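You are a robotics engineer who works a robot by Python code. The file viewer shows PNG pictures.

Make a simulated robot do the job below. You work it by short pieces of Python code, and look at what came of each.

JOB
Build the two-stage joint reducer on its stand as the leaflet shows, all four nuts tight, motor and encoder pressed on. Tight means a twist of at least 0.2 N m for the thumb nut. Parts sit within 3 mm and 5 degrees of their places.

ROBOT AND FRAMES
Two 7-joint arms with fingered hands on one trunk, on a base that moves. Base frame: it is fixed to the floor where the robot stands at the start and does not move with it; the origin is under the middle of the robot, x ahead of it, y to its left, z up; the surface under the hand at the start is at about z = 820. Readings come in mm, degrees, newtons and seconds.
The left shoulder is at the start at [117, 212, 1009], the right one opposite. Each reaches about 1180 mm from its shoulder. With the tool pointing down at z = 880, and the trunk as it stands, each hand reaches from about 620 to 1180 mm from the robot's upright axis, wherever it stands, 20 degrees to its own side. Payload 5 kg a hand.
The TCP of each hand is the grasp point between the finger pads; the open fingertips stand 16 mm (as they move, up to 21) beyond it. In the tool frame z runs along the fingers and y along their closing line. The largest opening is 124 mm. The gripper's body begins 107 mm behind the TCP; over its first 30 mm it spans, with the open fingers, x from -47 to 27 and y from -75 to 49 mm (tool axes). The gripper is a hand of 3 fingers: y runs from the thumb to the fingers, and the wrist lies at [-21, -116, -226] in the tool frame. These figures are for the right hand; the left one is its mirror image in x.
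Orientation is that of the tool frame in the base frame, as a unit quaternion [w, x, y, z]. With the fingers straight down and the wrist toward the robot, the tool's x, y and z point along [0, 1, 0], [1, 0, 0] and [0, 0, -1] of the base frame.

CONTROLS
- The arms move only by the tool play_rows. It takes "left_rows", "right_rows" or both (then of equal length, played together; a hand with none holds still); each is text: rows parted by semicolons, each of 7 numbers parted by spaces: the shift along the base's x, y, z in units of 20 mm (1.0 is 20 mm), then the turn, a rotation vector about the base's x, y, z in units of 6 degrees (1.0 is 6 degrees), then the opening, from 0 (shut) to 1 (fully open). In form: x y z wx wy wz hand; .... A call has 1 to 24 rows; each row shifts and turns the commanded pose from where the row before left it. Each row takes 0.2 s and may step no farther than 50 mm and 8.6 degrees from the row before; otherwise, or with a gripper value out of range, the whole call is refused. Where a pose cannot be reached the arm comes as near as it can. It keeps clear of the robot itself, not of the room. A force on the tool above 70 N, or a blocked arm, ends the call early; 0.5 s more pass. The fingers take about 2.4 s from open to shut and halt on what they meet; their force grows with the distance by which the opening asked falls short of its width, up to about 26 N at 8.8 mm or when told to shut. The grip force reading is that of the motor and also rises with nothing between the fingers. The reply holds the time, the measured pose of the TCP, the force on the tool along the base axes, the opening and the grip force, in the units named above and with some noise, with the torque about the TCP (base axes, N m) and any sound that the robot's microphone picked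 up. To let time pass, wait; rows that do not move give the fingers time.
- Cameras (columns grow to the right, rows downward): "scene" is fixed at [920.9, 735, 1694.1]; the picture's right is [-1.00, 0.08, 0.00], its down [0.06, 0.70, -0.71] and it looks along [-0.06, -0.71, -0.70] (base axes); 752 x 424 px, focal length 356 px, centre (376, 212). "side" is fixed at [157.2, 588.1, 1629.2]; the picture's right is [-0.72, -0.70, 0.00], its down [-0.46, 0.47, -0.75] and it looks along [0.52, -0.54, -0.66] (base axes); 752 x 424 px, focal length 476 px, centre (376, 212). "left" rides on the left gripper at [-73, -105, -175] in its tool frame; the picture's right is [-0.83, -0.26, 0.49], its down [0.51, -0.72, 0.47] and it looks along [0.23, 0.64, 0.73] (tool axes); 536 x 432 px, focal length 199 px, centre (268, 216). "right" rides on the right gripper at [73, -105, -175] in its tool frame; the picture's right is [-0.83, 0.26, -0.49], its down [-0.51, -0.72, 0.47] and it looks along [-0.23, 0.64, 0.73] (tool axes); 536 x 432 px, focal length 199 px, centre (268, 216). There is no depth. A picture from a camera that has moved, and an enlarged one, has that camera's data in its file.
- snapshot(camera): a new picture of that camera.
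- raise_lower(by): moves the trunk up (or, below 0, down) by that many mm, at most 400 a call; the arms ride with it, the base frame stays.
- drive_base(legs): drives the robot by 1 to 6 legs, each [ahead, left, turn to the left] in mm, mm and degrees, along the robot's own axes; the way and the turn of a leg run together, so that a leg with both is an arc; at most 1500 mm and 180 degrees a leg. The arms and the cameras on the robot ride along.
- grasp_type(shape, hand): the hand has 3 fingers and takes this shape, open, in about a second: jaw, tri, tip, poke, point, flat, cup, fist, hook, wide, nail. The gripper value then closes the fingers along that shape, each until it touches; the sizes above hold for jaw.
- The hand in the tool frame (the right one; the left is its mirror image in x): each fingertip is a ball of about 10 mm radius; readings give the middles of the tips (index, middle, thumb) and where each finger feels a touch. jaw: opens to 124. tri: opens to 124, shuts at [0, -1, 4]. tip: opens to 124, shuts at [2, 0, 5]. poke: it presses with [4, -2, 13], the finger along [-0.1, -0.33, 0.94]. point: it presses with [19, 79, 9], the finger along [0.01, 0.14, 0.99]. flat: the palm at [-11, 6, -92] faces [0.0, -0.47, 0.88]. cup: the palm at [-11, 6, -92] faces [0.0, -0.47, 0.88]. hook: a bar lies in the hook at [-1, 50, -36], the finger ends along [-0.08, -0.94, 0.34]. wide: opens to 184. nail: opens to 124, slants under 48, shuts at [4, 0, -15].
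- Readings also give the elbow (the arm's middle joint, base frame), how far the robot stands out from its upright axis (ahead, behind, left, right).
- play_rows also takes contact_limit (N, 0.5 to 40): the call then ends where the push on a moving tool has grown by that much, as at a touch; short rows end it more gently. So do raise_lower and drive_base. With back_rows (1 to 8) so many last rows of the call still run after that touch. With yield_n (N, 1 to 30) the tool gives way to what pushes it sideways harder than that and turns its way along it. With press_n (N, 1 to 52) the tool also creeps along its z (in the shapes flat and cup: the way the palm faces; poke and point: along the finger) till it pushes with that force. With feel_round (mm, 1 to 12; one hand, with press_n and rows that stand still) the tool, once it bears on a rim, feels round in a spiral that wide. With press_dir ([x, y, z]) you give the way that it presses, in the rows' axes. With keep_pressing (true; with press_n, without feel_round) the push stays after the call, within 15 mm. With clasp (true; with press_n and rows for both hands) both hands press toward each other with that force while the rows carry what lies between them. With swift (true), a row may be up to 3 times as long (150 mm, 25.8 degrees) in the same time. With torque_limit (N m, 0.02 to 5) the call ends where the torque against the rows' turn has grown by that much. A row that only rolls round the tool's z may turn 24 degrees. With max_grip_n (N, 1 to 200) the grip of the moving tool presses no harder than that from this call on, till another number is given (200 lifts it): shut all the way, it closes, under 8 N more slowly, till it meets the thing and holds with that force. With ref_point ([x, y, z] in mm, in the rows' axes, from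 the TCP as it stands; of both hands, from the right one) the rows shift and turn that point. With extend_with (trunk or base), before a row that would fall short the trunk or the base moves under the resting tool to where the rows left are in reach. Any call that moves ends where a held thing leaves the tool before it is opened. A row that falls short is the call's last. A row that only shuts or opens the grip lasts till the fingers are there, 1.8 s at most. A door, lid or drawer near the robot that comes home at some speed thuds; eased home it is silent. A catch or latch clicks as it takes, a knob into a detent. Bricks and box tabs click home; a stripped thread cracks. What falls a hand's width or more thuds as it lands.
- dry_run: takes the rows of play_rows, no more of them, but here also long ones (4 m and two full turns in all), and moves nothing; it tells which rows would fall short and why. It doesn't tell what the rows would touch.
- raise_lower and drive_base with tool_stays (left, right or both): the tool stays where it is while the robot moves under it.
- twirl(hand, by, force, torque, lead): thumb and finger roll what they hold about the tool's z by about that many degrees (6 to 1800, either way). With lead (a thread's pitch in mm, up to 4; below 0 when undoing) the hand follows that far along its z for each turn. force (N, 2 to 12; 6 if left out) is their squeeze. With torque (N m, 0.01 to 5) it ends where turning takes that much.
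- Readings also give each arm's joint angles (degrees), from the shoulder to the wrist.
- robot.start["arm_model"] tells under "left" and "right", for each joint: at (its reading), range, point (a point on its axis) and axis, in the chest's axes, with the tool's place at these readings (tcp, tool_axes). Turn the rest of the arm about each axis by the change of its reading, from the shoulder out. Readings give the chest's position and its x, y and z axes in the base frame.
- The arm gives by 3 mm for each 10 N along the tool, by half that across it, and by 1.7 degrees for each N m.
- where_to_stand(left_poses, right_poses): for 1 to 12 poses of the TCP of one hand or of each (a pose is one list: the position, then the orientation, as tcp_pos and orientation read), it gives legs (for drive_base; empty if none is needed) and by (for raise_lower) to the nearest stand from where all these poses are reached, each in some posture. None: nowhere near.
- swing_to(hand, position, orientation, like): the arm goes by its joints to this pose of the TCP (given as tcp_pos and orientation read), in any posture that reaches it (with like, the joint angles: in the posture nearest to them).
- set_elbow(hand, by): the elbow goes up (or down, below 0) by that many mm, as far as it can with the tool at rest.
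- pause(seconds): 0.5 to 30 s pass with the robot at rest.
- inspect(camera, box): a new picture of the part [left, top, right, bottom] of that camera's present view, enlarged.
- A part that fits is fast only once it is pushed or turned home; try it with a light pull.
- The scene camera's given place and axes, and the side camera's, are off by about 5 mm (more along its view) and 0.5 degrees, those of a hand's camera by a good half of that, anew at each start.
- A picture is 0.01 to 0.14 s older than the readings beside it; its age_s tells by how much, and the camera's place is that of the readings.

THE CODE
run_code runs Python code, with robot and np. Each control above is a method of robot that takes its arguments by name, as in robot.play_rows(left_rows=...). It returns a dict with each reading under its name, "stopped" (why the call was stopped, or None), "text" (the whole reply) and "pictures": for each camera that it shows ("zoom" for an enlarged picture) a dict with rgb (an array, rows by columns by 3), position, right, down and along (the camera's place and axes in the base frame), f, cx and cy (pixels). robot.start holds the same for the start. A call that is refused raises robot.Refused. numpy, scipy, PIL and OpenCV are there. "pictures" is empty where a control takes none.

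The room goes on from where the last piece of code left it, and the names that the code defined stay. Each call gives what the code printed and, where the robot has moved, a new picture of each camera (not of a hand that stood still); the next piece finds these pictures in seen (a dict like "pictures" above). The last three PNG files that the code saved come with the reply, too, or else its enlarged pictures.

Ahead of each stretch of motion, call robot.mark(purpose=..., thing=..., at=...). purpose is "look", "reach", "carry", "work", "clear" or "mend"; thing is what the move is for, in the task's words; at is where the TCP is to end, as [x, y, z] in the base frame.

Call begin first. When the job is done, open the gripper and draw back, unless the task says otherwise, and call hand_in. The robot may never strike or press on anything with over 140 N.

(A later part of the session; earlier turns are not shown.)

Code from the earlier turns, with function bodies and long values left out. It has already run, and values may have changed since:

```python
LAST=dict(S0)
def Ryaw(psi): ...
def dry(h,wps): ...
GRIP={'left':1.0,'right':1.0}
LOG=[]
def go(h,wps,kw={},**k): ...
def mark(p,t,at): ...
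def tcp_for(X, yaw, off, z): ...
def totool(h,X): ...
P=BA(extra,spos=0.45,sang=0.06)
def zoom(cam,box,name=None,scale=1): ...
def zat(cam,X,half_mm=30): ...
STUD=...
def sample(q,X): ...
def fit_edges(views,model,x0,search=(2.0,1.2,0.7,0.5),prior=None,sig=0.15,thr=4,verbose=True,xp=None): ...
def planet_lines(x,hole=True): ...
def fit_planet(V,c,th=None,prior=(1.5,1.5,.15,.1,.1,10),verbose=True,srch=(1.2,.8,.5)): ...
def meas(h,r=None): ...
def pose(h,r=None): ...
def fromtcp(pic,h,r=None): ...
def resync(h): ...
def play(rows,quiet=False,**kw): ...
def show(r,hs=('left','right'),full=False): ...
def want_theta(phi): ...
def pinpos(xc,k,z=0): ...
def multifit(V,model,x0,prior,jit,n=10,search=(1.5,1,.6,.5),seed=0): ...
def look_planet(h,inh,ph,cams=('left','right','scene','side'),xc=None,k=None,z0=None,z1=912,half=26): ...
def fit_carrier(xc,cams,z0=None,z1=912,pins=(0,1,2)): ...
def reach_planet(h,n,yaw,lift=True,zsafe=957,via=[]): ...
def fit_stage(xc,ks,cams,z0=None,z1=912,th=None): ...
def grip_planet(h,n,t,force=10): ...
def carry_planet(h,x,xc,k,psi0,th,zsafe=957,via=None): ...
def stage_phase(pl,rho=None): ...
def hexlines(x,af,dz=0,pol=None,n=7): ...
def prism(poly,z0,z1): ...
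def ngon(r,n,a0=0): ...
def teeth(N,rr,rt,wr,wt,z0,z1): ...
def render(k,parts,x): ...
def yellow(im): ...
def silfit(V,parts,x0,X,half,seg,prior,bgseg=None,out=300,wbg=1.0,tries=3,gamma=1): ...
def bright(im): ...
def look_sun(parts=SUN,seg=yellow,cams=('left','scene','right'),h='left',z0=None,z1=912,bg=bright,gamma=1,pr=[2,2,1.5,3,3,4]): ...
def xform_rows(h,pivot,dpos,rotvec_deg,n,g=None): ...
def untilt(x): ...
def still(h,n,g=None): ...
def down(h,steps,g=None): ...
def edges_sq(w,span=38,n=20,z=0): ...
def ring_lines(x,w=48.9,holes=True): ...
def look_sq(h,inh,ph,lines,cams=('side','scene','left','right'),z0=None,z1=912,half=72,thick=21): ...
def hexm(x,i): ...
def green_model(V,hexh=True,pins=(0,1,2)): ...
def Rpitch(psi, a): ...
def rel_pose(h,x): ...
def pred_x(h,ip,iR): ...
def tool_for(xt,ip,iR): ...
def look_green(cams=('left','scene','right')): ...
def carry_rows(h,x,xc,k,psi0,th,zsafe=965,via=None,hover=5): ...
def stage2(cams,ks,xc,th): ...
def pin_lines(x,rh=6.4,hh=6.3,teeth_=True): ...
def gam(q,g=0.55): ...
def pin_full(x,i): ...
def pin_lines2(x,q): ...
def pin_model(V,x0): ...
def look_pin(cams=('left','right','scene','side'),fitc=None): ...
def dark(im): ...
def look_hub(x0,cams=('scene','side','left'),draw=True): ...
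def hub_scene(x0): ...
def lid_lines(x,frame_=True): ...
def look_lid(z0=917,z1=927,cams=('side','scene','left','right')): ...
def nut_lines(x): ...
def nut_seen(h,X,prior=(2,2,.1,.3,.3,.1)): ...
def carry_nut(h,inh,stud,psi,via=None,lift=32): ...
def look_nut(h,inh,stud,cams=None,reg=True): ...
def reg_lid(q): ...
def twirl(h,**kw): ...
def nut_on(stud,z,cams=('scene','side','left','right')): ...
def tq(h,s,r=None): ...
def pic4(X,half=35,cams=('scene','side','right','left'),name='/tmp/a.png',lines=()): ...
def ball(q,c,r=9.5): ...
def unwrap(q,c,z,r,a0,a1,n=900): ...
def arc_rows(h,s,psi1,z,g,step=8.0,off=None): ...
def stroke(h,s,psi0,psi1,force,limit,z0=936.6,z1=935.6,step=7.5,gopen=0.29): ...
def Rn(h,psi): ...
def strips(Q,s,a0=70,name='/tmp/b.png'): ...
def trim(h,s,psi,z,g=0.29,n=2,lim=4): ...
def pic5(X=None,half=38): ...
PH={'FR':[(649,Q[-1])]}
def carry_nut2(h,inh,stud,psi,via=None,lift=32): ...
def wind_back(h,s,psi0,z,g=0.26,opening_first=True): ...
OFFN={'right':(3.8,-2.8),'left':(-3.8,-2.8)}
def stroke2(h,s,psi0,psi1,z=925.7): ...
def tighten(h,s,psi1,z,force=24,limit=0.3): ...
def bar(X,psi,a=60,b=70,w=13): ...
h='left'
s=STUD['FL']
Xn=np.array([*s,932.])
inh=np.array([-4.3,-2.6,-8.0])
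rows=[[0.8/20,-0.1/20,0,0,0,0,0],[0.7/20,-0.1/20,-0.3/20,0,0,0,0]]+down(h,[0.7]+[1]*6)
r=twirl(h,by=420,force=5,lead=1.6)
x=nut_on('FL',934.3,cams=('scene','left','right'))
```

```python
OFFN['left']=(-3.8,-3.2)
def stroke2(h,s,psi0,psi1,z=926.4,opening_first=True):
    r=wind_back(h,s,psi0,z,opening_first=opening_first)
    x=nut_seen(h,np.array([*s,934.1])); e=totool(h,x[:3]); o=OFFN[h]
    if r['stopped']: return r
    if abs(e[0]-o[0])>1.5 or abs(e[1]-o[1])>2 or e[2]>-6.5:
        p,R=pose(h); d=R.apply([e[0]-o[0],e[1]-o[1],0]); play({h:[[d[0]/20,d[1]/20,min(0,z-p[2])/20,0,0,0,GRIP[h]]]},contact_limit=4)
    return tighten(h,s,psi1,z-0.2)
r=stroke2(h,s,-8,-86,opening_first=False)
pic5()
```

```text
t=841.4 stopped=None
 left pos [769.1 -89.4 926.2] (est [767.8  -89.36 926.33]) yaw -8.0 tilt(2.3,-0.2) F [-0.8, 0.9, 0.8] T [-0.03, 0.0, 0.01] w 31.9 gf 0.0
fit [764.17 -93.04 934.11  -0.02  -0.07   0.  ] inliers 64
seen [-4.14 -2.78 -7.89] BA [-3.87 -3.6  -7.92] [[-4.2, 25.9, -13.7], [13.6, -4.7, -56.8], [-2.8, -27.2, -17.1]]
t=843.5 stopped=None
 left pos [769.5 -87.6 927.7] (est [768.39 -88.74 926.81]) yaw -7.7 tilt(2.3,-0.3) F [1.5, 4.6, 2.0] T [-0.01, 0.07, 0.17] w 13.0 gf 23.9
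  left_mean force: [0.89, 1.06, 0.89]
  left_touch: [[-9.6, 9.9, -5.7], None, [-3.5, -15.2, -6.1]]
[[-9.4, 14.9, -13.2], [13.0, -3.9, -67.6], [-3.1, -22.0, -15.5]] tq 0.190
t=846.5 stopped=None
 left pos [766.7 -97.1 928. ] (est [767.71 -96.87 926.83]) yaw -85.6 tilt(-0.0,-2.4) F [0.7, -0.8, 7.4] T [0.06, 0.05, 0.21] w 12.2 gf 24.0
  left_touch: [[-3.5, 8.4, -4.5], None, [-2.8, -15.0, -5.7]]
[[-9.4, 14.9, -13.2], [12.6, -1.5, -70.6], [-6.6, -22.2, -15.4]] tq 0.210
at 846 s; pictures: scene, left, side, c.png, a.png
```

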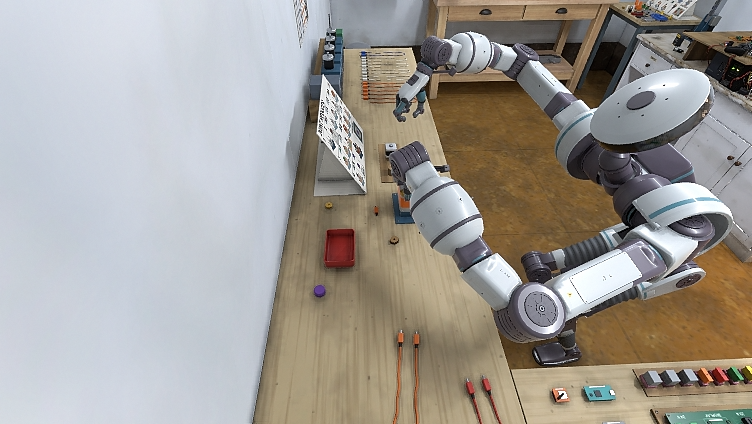

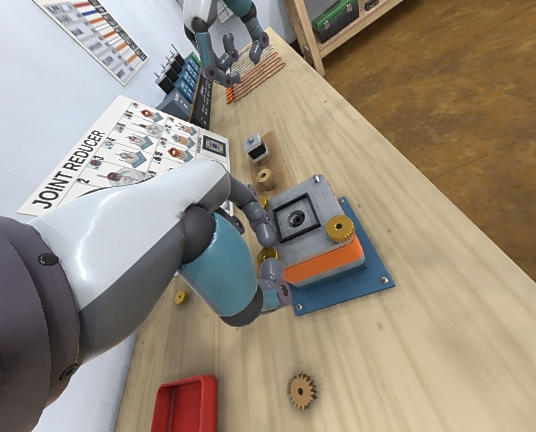

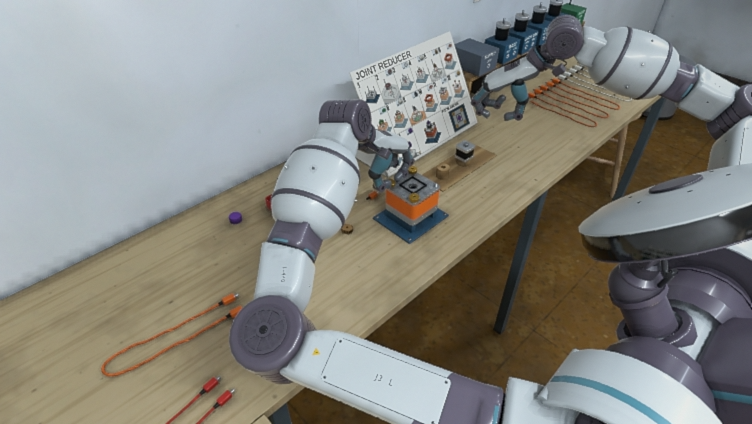

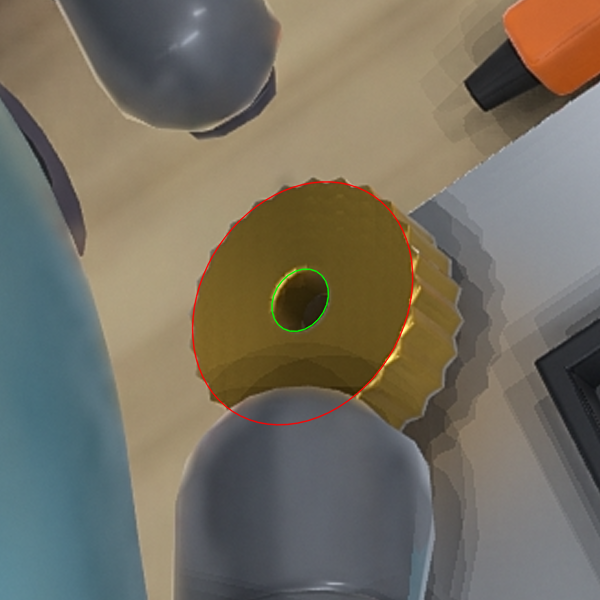

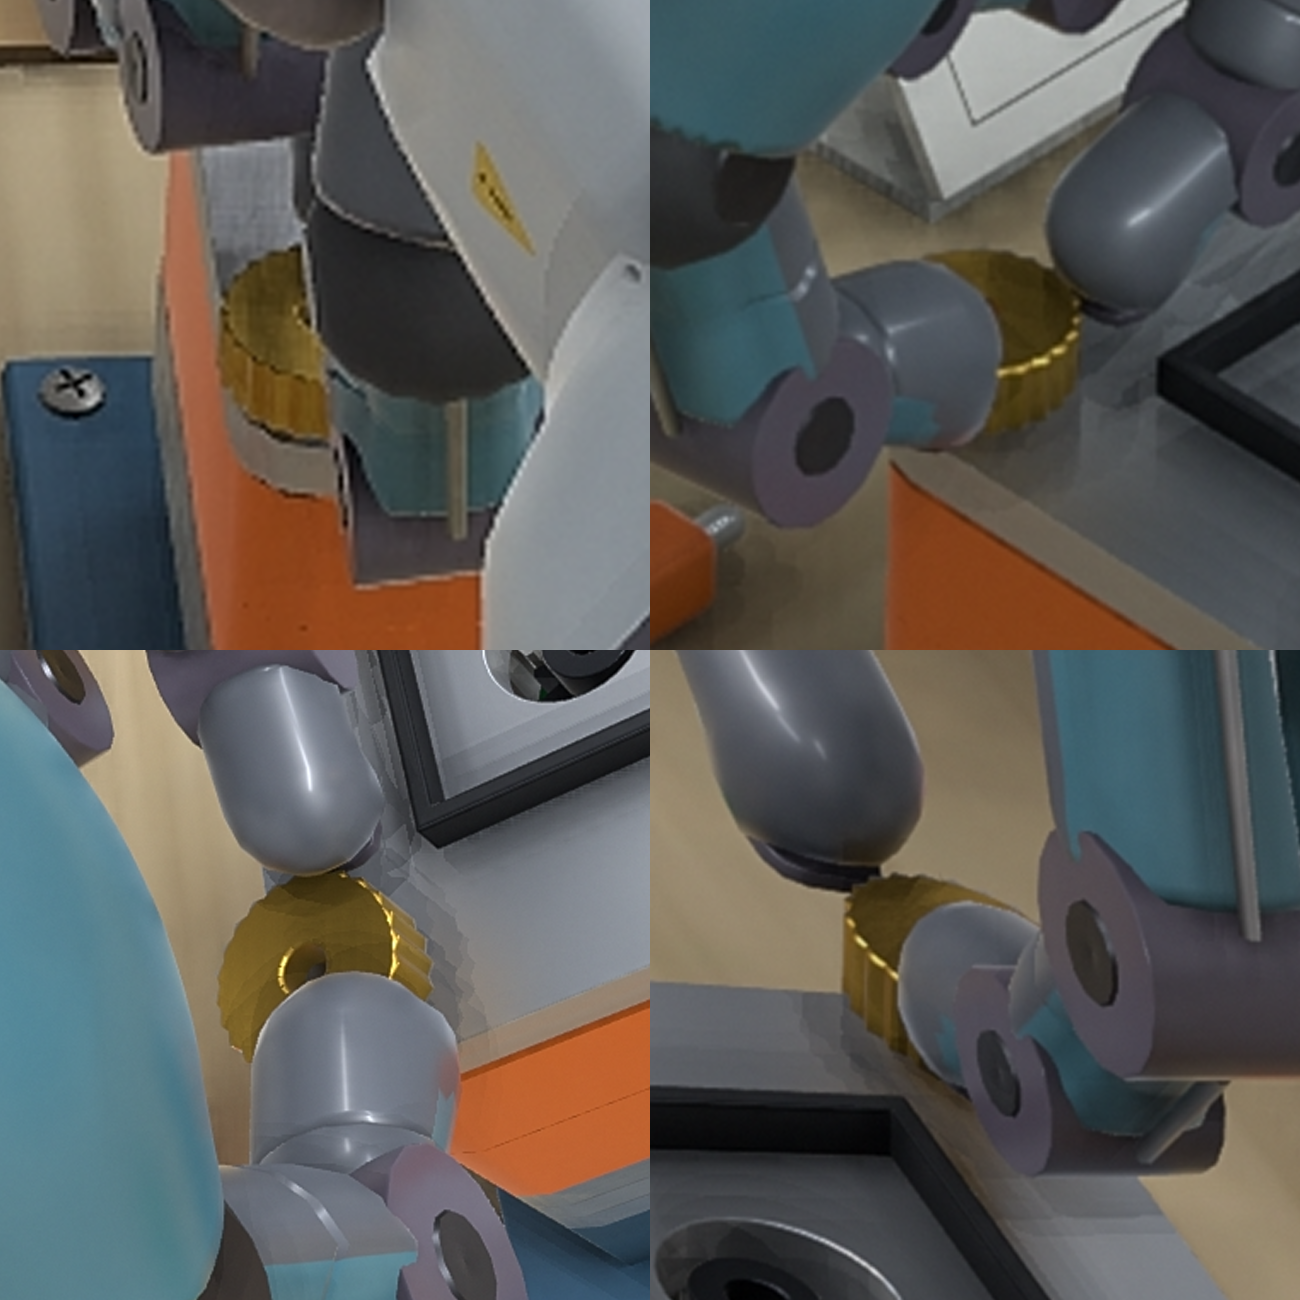

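```python
r=wind_back(h,s,-30,925.2)
x=nut_seen(h,np.array([*s,934.1])); e=totool(h,x[:3]); o=(-4.6,-3.2)
if abs(e[0]-o[0])>1.0 or abs(e[1]-o[1])>1.5:
    p,R=pose(h); d=R.apply([e[0]-o[0],e[1]-o[1],0]); play({h:[[d[0]/20,d[1]/20,0,0,0,0,GRIP[h]]]},contact_limit=4)
Q=[zat('right',Xn,25)]
def squeeze(h,force=24):
    r=play({h:still(h,1,0.0)+still(h,2,0.0)},max_grip_n=force,quiet=True)
    for i in range(3):
        if r[h+'_finger_force']<0.85*force: r=play({h:still(h,3,0.0)},quiet=True)
    show(r,[h]); print(r[h+'_fingertips'],'tq %.3f'%tq(h,s)); return r
def steps(h,s,n,a=8.4,goal=0.28,cam=None):
    for i in range(n):
        p,R=pose(h); r=play({h:xform_rows(h,[*s,p[2]],[0,0,0],[0,0,-a],1)},torque_limit=0.35); print(r[h+'_fingertips'],'tq %.3f'%tq(h,s))
        if cam: Q.append(zat(cam,Xn,25))
        if r['stopped'] or tq(h,s)>goal or np.linalg.norm(r[h+'_ft_force'])>13: break
    return r
r=squeeze(h); Q.append(zat('right',Xn,25))
r=steps(h,s,4,cam='right')
strips(Q,s,a0=190); pic5()
```

```text
t=850.3 stopped=None
 left pos [769.7 -89.3 922.7] (est [768.64 -90.38 924.33]) yaw -30.5 tilt(1.6,-1.0) F [-0.5, 0.0, 0.1] T [0.02, 0.01, 0.03] w 32.9 gf 0.1
fit [764.67 -92.07 934.11  -0.02  -0.01   0.  ] inliers 78
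seen [-3.46 -2.24 -9.87] BA [-4.61 -3.04 -9.88] [[-3.5, 25.0, -15.0], [12.1, -3.4, -56.5], [-3.0, -28.0, -15.3]]
t=850.8 stopped=None
 left pos [770.1 -89.9 923. ] (est [770.06 -89.89 923.86]) yaw -30.7 tilt(1.8,-0.8) F [-0.1, -0.9, -0.3] T [0.0, -0.04, 0.01] w 32.9 gf 0.0
t=852.9 stopped=None
 left pos [770.1 -90.6 923.4] (est [770.07 -90.14 923.7 ]) yaw -30.8 tilt(1.8,-0.8) F [1.3, 0.6, 3.8] T [-0.03, -0.02, 0.06] w 14.7 gf 24.4
  left_mean force: [0.38, -0.04, 0.97]
  left_touch: [[-4.2, 8.6, -6.9], None, [-2.8, -15.3, -9.2]]
[[-5.0, 14.9, -13.6], [12.9, -4.0, -68.3], [-3.2, -22.0, -15.7]] tq 0.061
t=853.7 stopped=None
 left pos [771.3 -90.4 923.1] (est [770.69 -90.88 923.49]) yaw -38.4 tilt(1.7,-0.9) F [3.8, 1.7, 3.1] T [-0.02, 0.03, 0.15] w 14.4 gf 24.0
  left_touch: [[-4.0, 8.5, -7.9], None, [-5.1, -15.2, -8.9]]
[[-5.0, 14.9, -13.6], [12.1, -3.2, -70.7], [-5.6, -21.8, -17.1]] tq 0.155
t=854.4 stopped=None
 left pos [770.9 -89.  925.1] (est [770.88 -90.93 924.05]) yaw -46.8 tilt(1.4,-1.2) F [4.0, 3.7, 2.6] T [0.04, -0.01, 0.26] w 14.3 gf 24.1
  left_touch: [[-8.1, 9.8, -6.3], None, [-7.0, -15.5, -8.6]]
[[-5.0, 14.9, -13.6], [12.1, -3.2, -70.7], [-7.4, -22.5, -16.5]] tq 0.273
t=855.0 stopped=None
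 left pos [771.9 -92.1 926.4] (est [771.35 -92.06 924.87]) yaw -55.2 tilt(1.4,-1.5) F [4.8, 2.3, 3.4] T [-0.09, 0.03, 0.1] w 14.1 gf 24.3
  left_touch: [[-8.2, 9.4, -7.7], None, [-8.0, -15.5, -6.6]]
[[-10.5, 14.9, -13.7], [12.1, -3.2, -70.7], [-4.0, -22.2, -16.5]] tq 0.117
t=855.6 stopped=None
 left pos [768.5 -94.7 926.8] (est [770.35 -93.74 925.55]) yaw -64.2 tilt(0.9,-1.5) F [-4.7, -1.4, 4.2] T [0.03, 0.05, 0.04] w 13.6 gf 24.1
  left_touch: [[-1.3, 9.2, -6.5], None, [-0.9, -14.7, -6.0]]
[[-4.9, 16.4, -13.2], [12.1, -3.2, -70.7], [-1.8, -22.4, -15.8]] tq 0.023
at 856 s; pictures: scene, left, side, c.png, b.png, a.png
```

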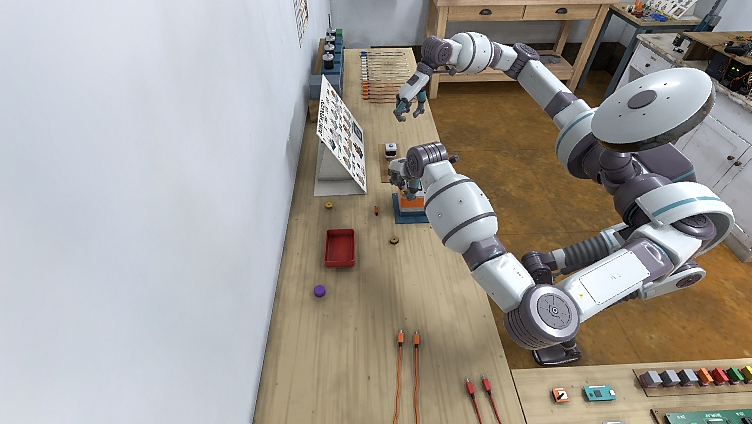

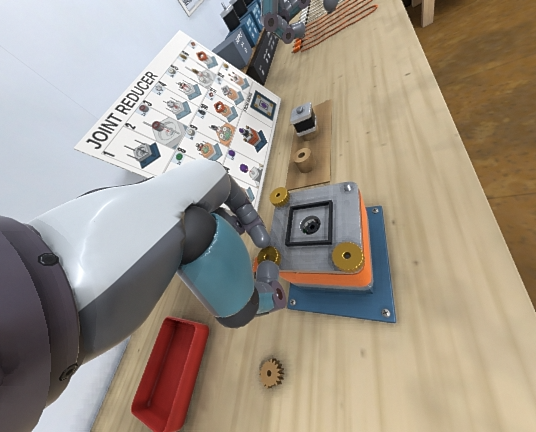

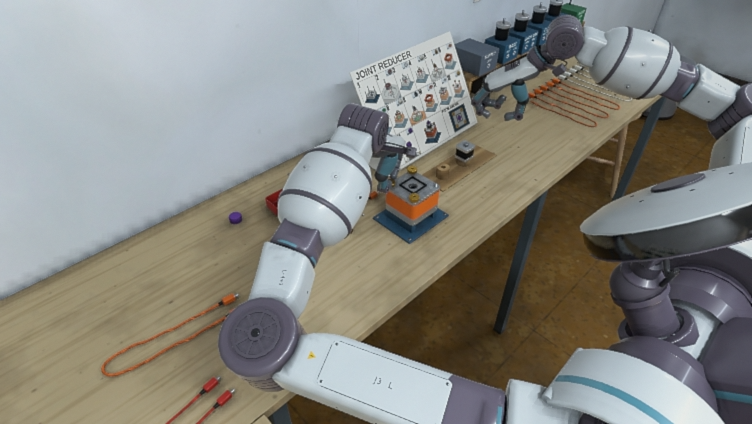

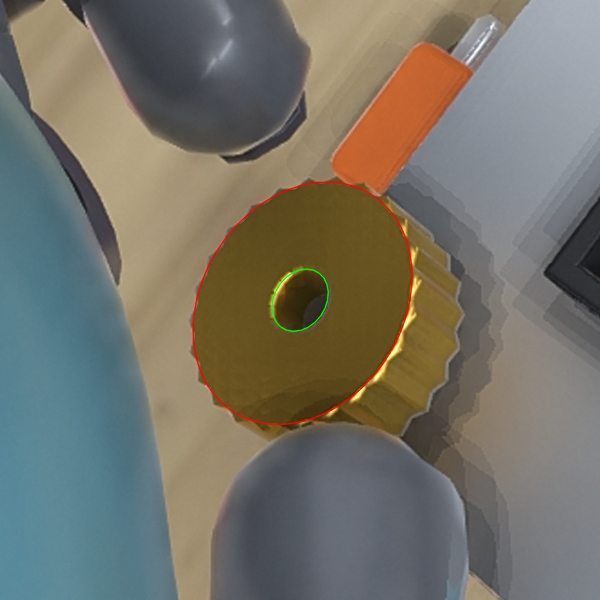

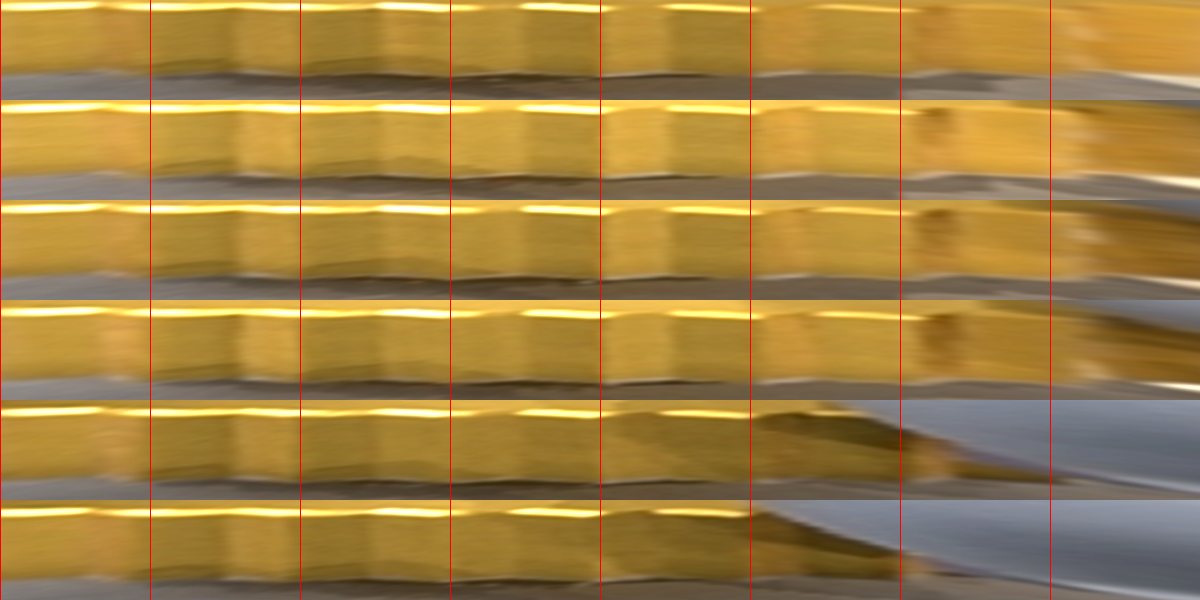

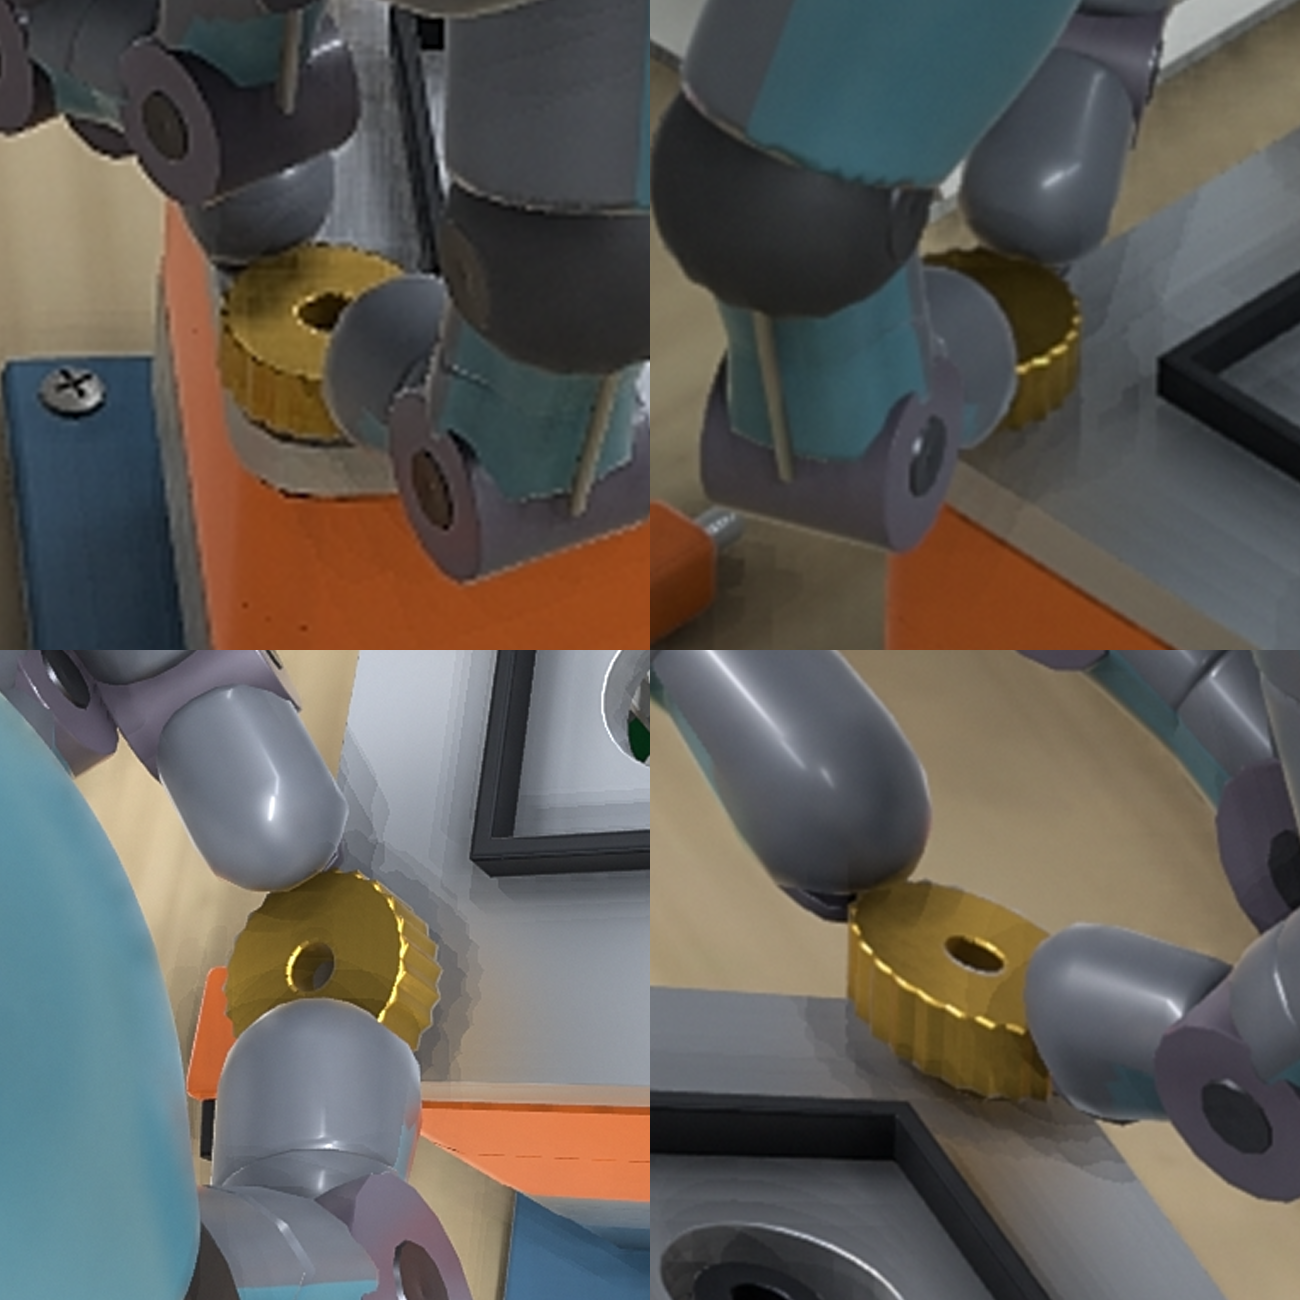

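```python
p,R=pose(h); r=play({h:xform_rows(h,[*s,p[2]],[0,0,-0.5],[0,0,-24],3)},torque_limit=0.27,contact_limit=22); print(r[h+'_fingertips'],'tq %.3f'%tq(h,s)); Q.append(zat('right',Xn,25))
strips(Q[-4:],s,a0=190); pic5()
```

```text
t=856.7 stopped=None
 left pos [771.2 -95.7 926.2] (est [769.97 -96.21 925.45]) yaw -87.6 tilt(0.3,-2.3) F [4.2, -1.6, 5.8] T [0.03, 0.04, 0.2] w 14.3 gf 23.8
  left_touch: [[-4.9, 9.8, -6.5], None, [-8.4, -15.7, -6.5]]
[[-5.5, 15.0, -13.8], [12.1, -3.2, -70.7], [-5.4, -22.7, -15.8]] tq 0.200
at 857 s; pictures: scene, left, side, b.png, a.png
```

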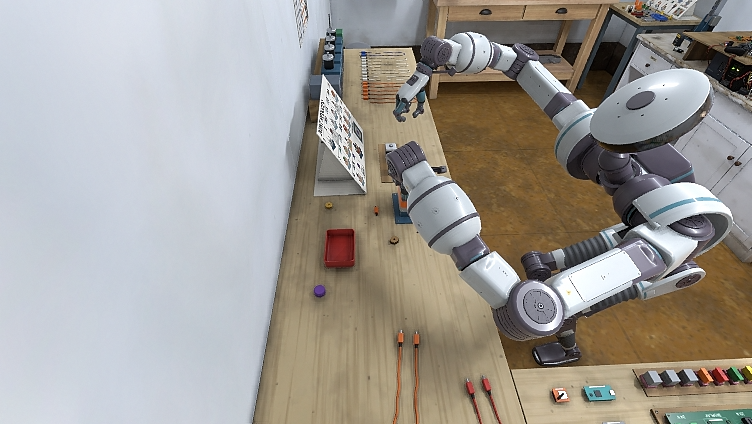

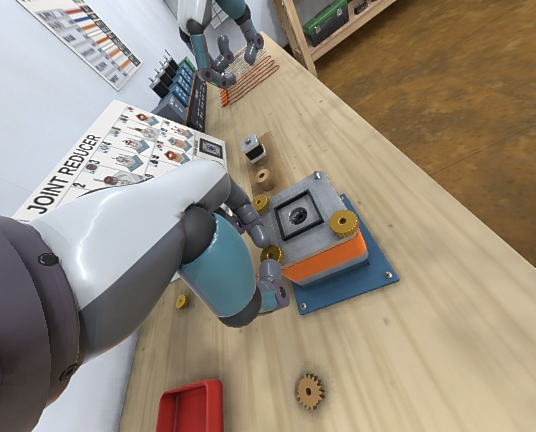

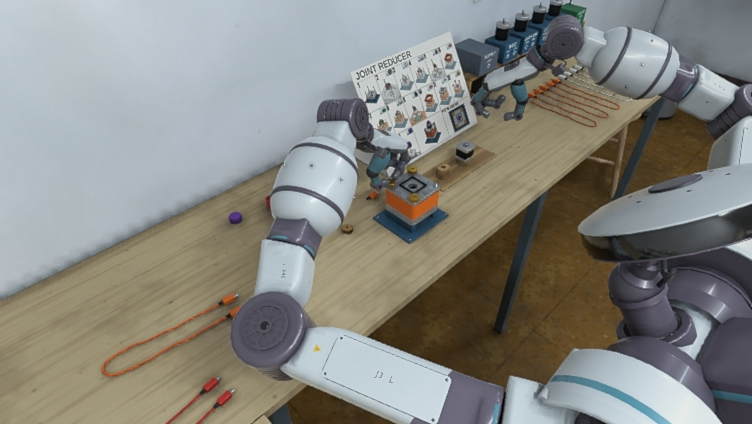

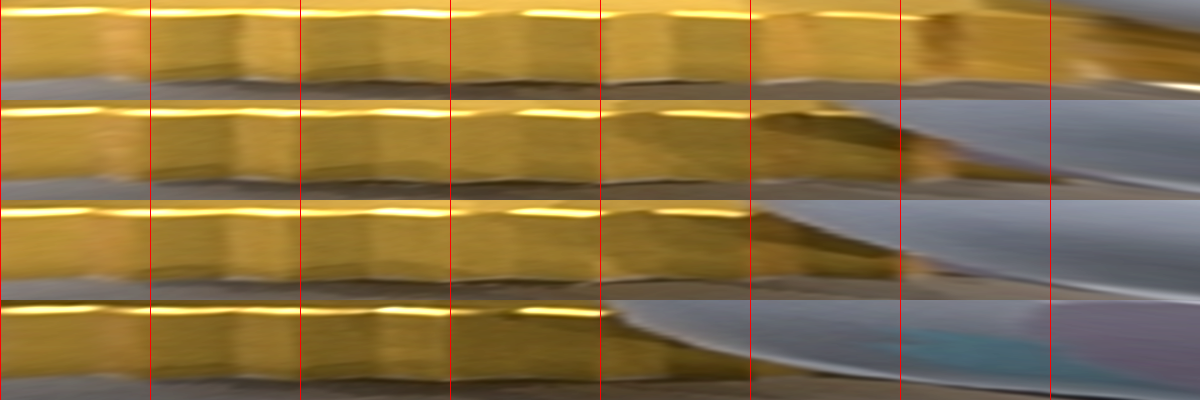

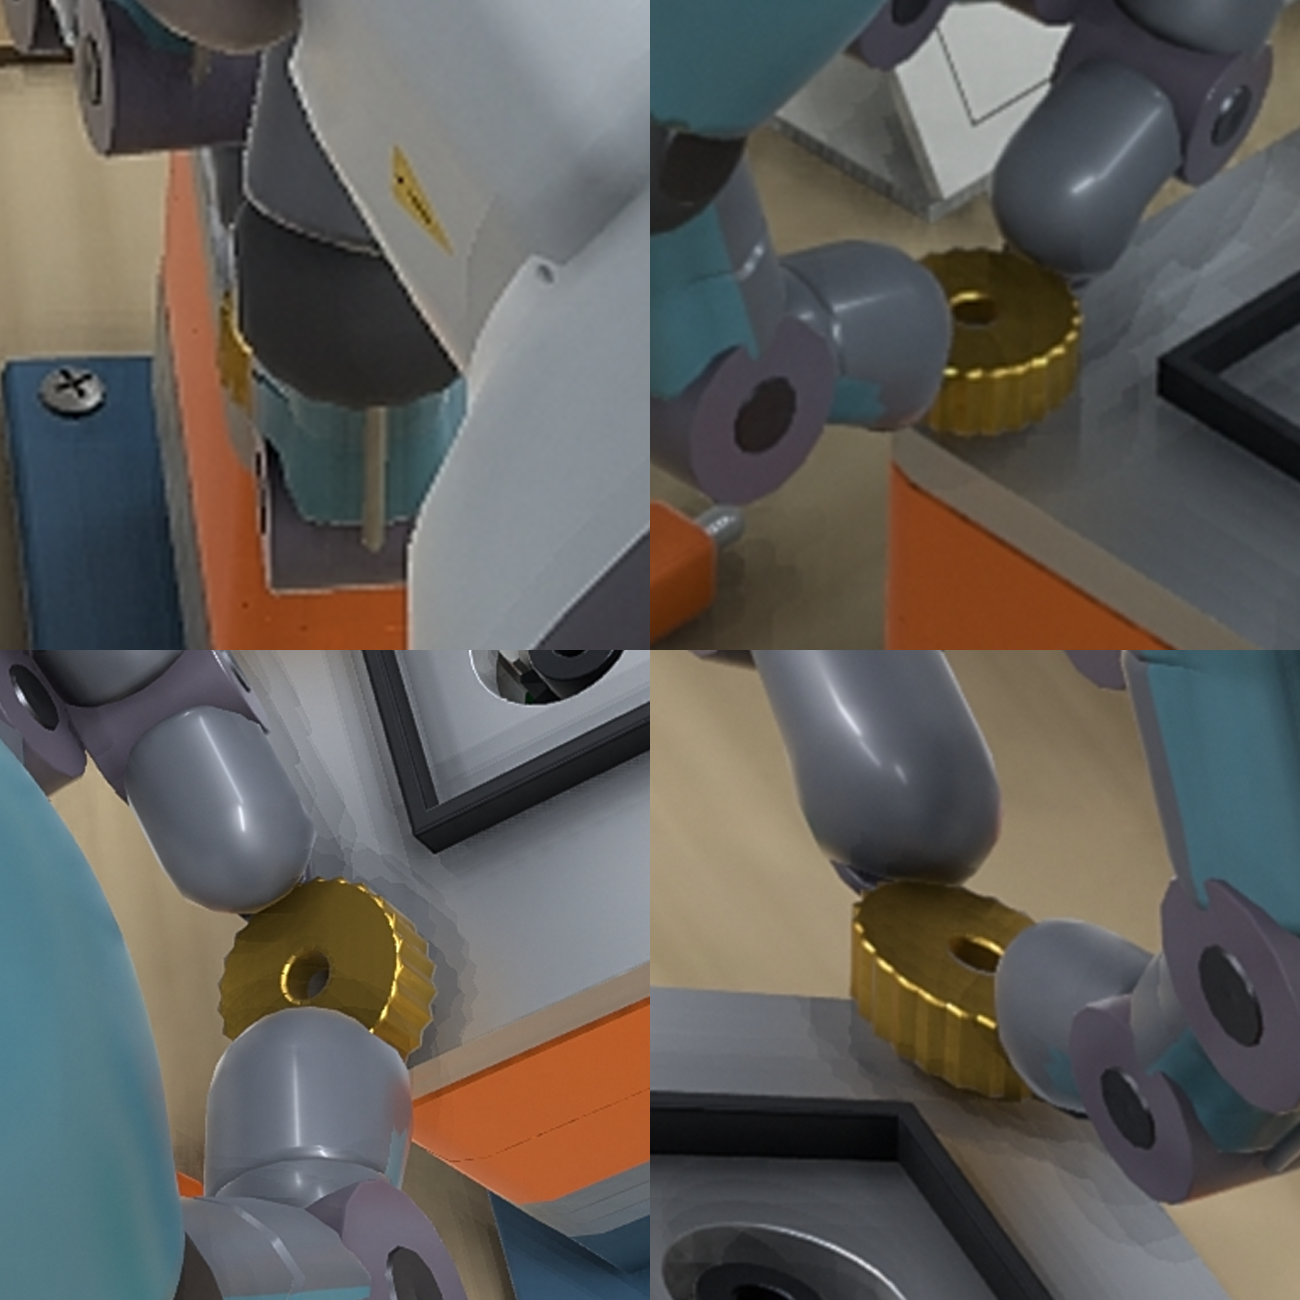

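```python
PH['FL']=[(LAST['time_s'],zat('side',Xn,25))]
N2=np.array(P['nut2'][:3])
print(dry('left',[((770,-96,960),-87),((950,-130,930),-30),((1013,-155,870),-15),((1013,-155,824),-15),((1013,-155,880),-15),((800,-160,960),-35),((688,-168,960),-47),((688,-168,926),-47),((688,-168,926),-8),((688,-168,926),-86)]))
print(robot.where_to_stand(right_poses=[[1013,-160,824,*Ryaw(-12).as_quat()[[3,0,1,2]]],[688,-170,926,*Ryaw(-10).as_quat()[[3,0,1,2]]],[688,-170,926,*Ryaw(-50).as_quat()[[3,0,1,2]]],[765,-95,926,*Ryaw(-30).as_quat()[[3,0,1,2]]]])['text'])
print(robot.start['arm_model']['right']['range'])
for r_ in LOG[-60:]:
    if abs(r_['time_s']-741.2)<.1 or abs(r_['time_s']-654.4)<.1: print(r_['right_joint angles'],r_['right_elbow'])
```

```text
every row is in reach
left fingertips at the last pose, as now bent (base frame): [[683.0, -184.0, 937.0], [700.0, -165.0, 994.0], [681.0, -147.0, 940.0]]
legs: [[0.0, 0.0, 15.0]]
by: 0.0
[[-66.0, 170.0], [-23.0, 147.0], [-147.0, 147.0], [2.0, 144.0], [-164.0, 164.0], [-115.0, 115.0], [-172.0, 172.0]]
[-34.7, 146.7, 70.7, 89.3, 73.7, -51.4, 50.9] [525.5, -447.1, 1117.5]
[-13.0, 134.8, 66.7, 126.8, 73.5, -71.0, 84.7] [414.0, -529.1, 1219.4]
at 857 s; pictures: scene, side, 1210_zoom.png
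```

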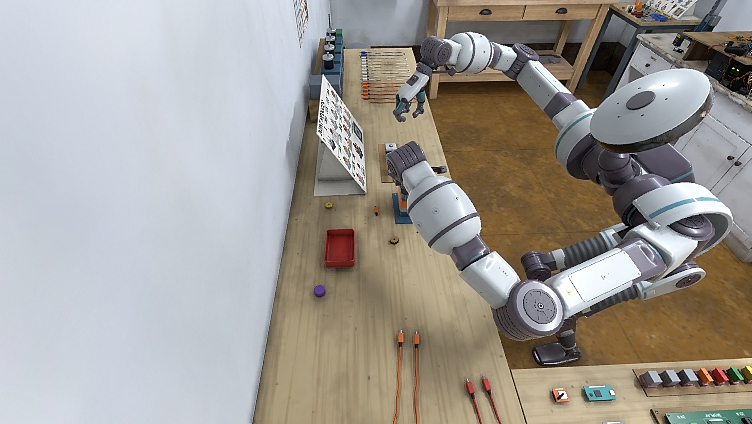

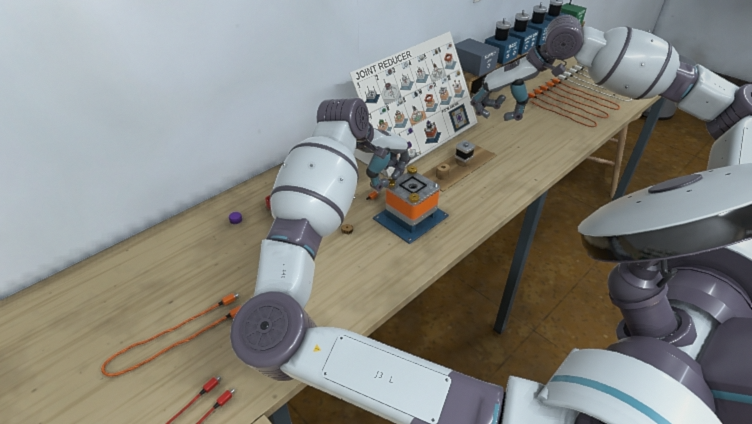

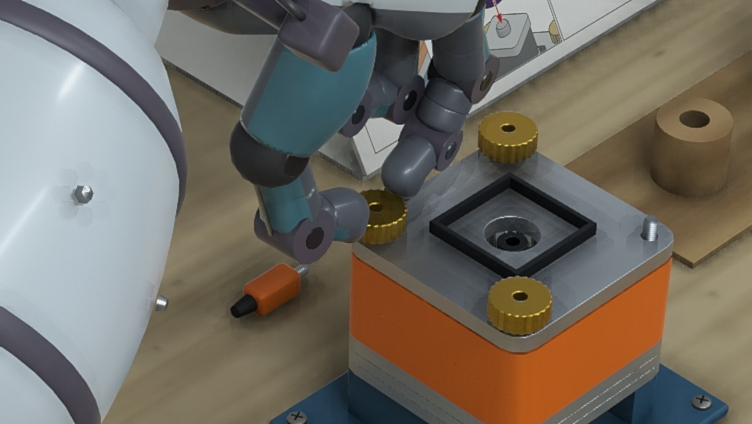

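```python
h='left'
mark('clear','thumb nut',[770,-96,955])
r=play({h:still(h,1,0.27)},max_grip_n=10)
t=tcp_for(N2,-15,(-3.9,-2.2),824.4)
mark('reach','thumb nut',t)
p,R=pose(h)
r=go(h,[(p+[0,0,32],None),([930,-125,935],Rn(h,-32)),([t[0],t[1],880],Rn(h,-15)),([t[0],t[1],835],None)],rad=30,vend=5)
print(r[h+'_fingertips'])
x=nut_seen(h,N2)
PH['FL'].append((LAST['time_s'],zat('side',Xn,25))); strips([k for _,k in PH['FL']],STUD['FL'],a0=80)
```

```text
t=858.5 stopped=None
 left pos [771.1 -95.7 926.2] (est [770.37 -96.03 925.71]) yaw -87.6 tilt(0.4,-2.3) F [0.2, -0.5, -0.3] T [-0.01, 0.01, 0.01] w 35.3 gf 0.0
  left_mean force: [0.34, -0.08, 0.07]
t=862.0 stopped=None
 left pos [1015.3 -157.6  833.5] (est [1015.91 -155.32  834.48]) yaw -15.5 tilt(1.5,-0.7) F [-0.2, -1.0, -0.5] T [-0.04, 0.01, -0.04] w 34.7 gf 0.2
[[-4.1, 27.2, -15.1], [12.6, -3.8, -56.8], [-2.7, -27.3, -15.8]]
fit [1013.85 -157.12  832.94    0.07    0.06   -0.  ] inliers 62
seen [-2.27 -1.56  1.49] BA [-2.64 -2.23  1.47] [[-4.1, 27.2, -15.1], [12.6, -3.8, -56.8], [-2.7, -27.3, -15.8]]
at 862 s; pictures: scene, left, side, c.png, b.png
```

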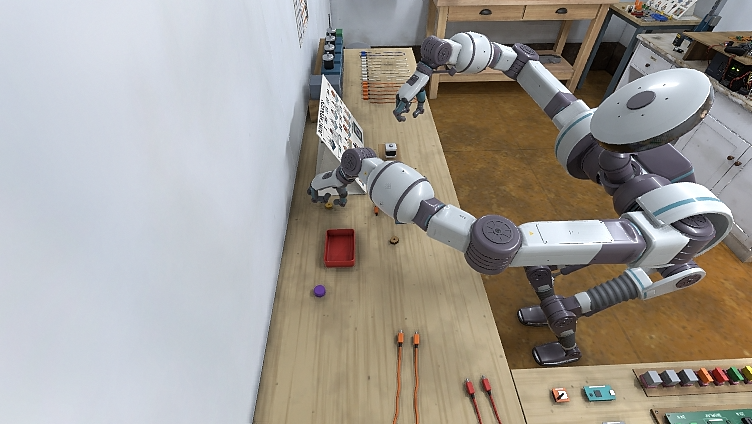

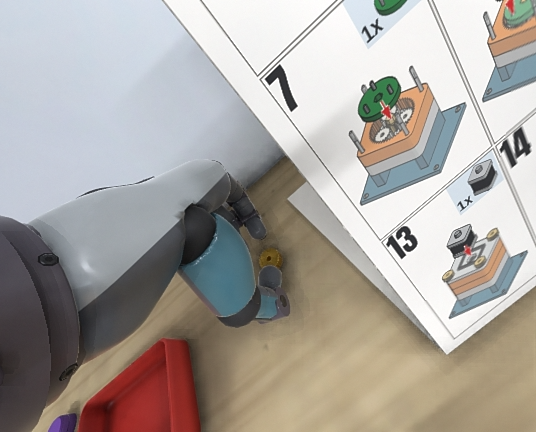

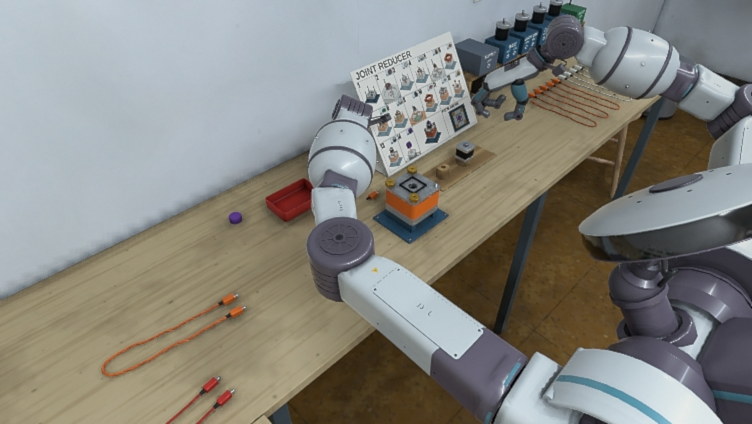

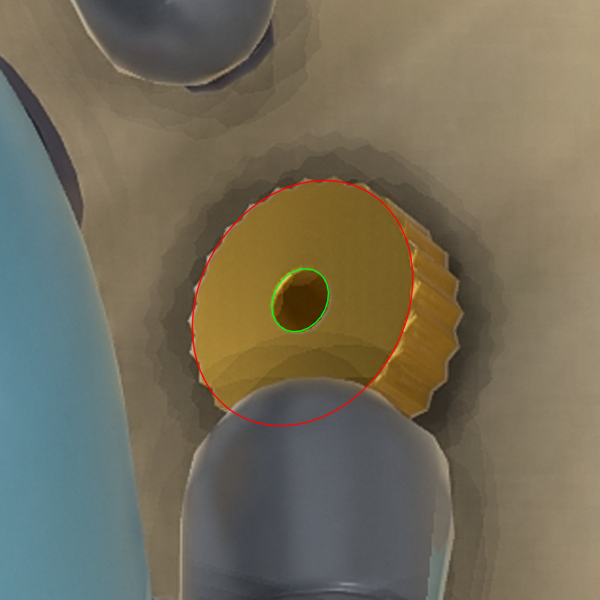

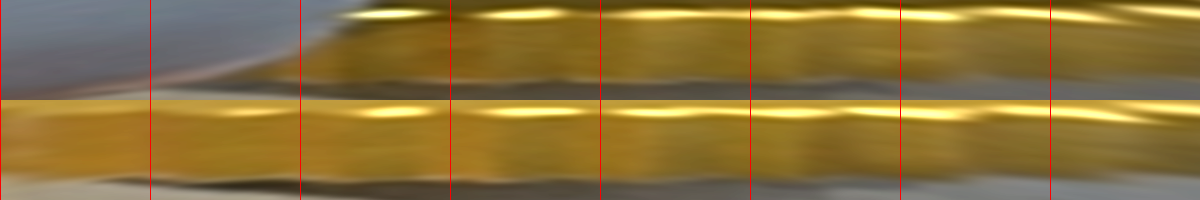

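```python
zoom('left',[380,150,536,330],'/tmp/l13.png',1.6)
p,R=pose(h); e=totool(h,x[:3]); d=R.apply([e[0]+3.8,e[1]+2.6,0]); t=np.r_[p[:2]+d[:2]*.5,824.4]
r=go(h,[(t,Rn(h,-15),0.26)],kw=dict(contact_limit=3),vmax=5,acc=5,vend=3)
x=nut_seen(h,N2); e=totool(h,x[:3])
if not r['stopped'] and abs(e[0]+3.7)<2.2:
    r=play({h:still(h,1,0.0)+still(h,2,0.0)},max_grip_n=10); print(r[h+'_fingertips'])
    x=nut_seen(h,N2)
zoom('right',[230,140,330,225],'/tmp/l14.png',1.6)
```

```text
t=863.1 stopped=None
 left pos [1014.6 -154.5  823. ] (est [1015.91 -154.64  823.91]) yaw -15.1 tilt(1.6,-0.2) F [0.2, 0.1, 0.8] T [-0.04, 0.02, -0.02] w 32.2 gf 0.1
fit [1014.28 -156.05  832.97   -0.3    -0.09    0.  ] inliers 67
seen [-1.76 -0.93 -9.09] BA [-3.27 -1.73 -9.09] [[-3.9, 25.8, -14.7], [13.4, -3.0, -55.8], [-3.2, -27.6, -15.4]]
t=864.6 stopped=None
 left pos [1014.6 -154.6  823.3] (est [1015.45 -154.63  823.7 ]) yaw -15.1 tilt(1.6,-0.2) F [-0.4, 0.2, 1.2] T [0.01, 0.0, -0.04] w 17.3 gf 5.1
  left_mean force: [0.13, -0.14, 0.76]
  left_touch: [[-3.9, 9.3, -9.3], None, [-1.7, -15.5, -8.2]]
[[-5.6, 17.2, -14.3], [13.6, -4.2, -62.7], [-3.0, -21.3, -17.4]]
fit [1011.97 -155.74  832.96   -0.18   -0.21    0.  ] inliers 52
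seen [-1.95 -2.79 -9.36] BA [-3.16 -1.29 -9.29] [[-5.6, 17.2, -14.3], [13.6, -4.2, -62.7], [-3.0, -21.3, -17.4]]
at 865 s; pictures: scene, left, side, l13.png, c.png, l14.png
```

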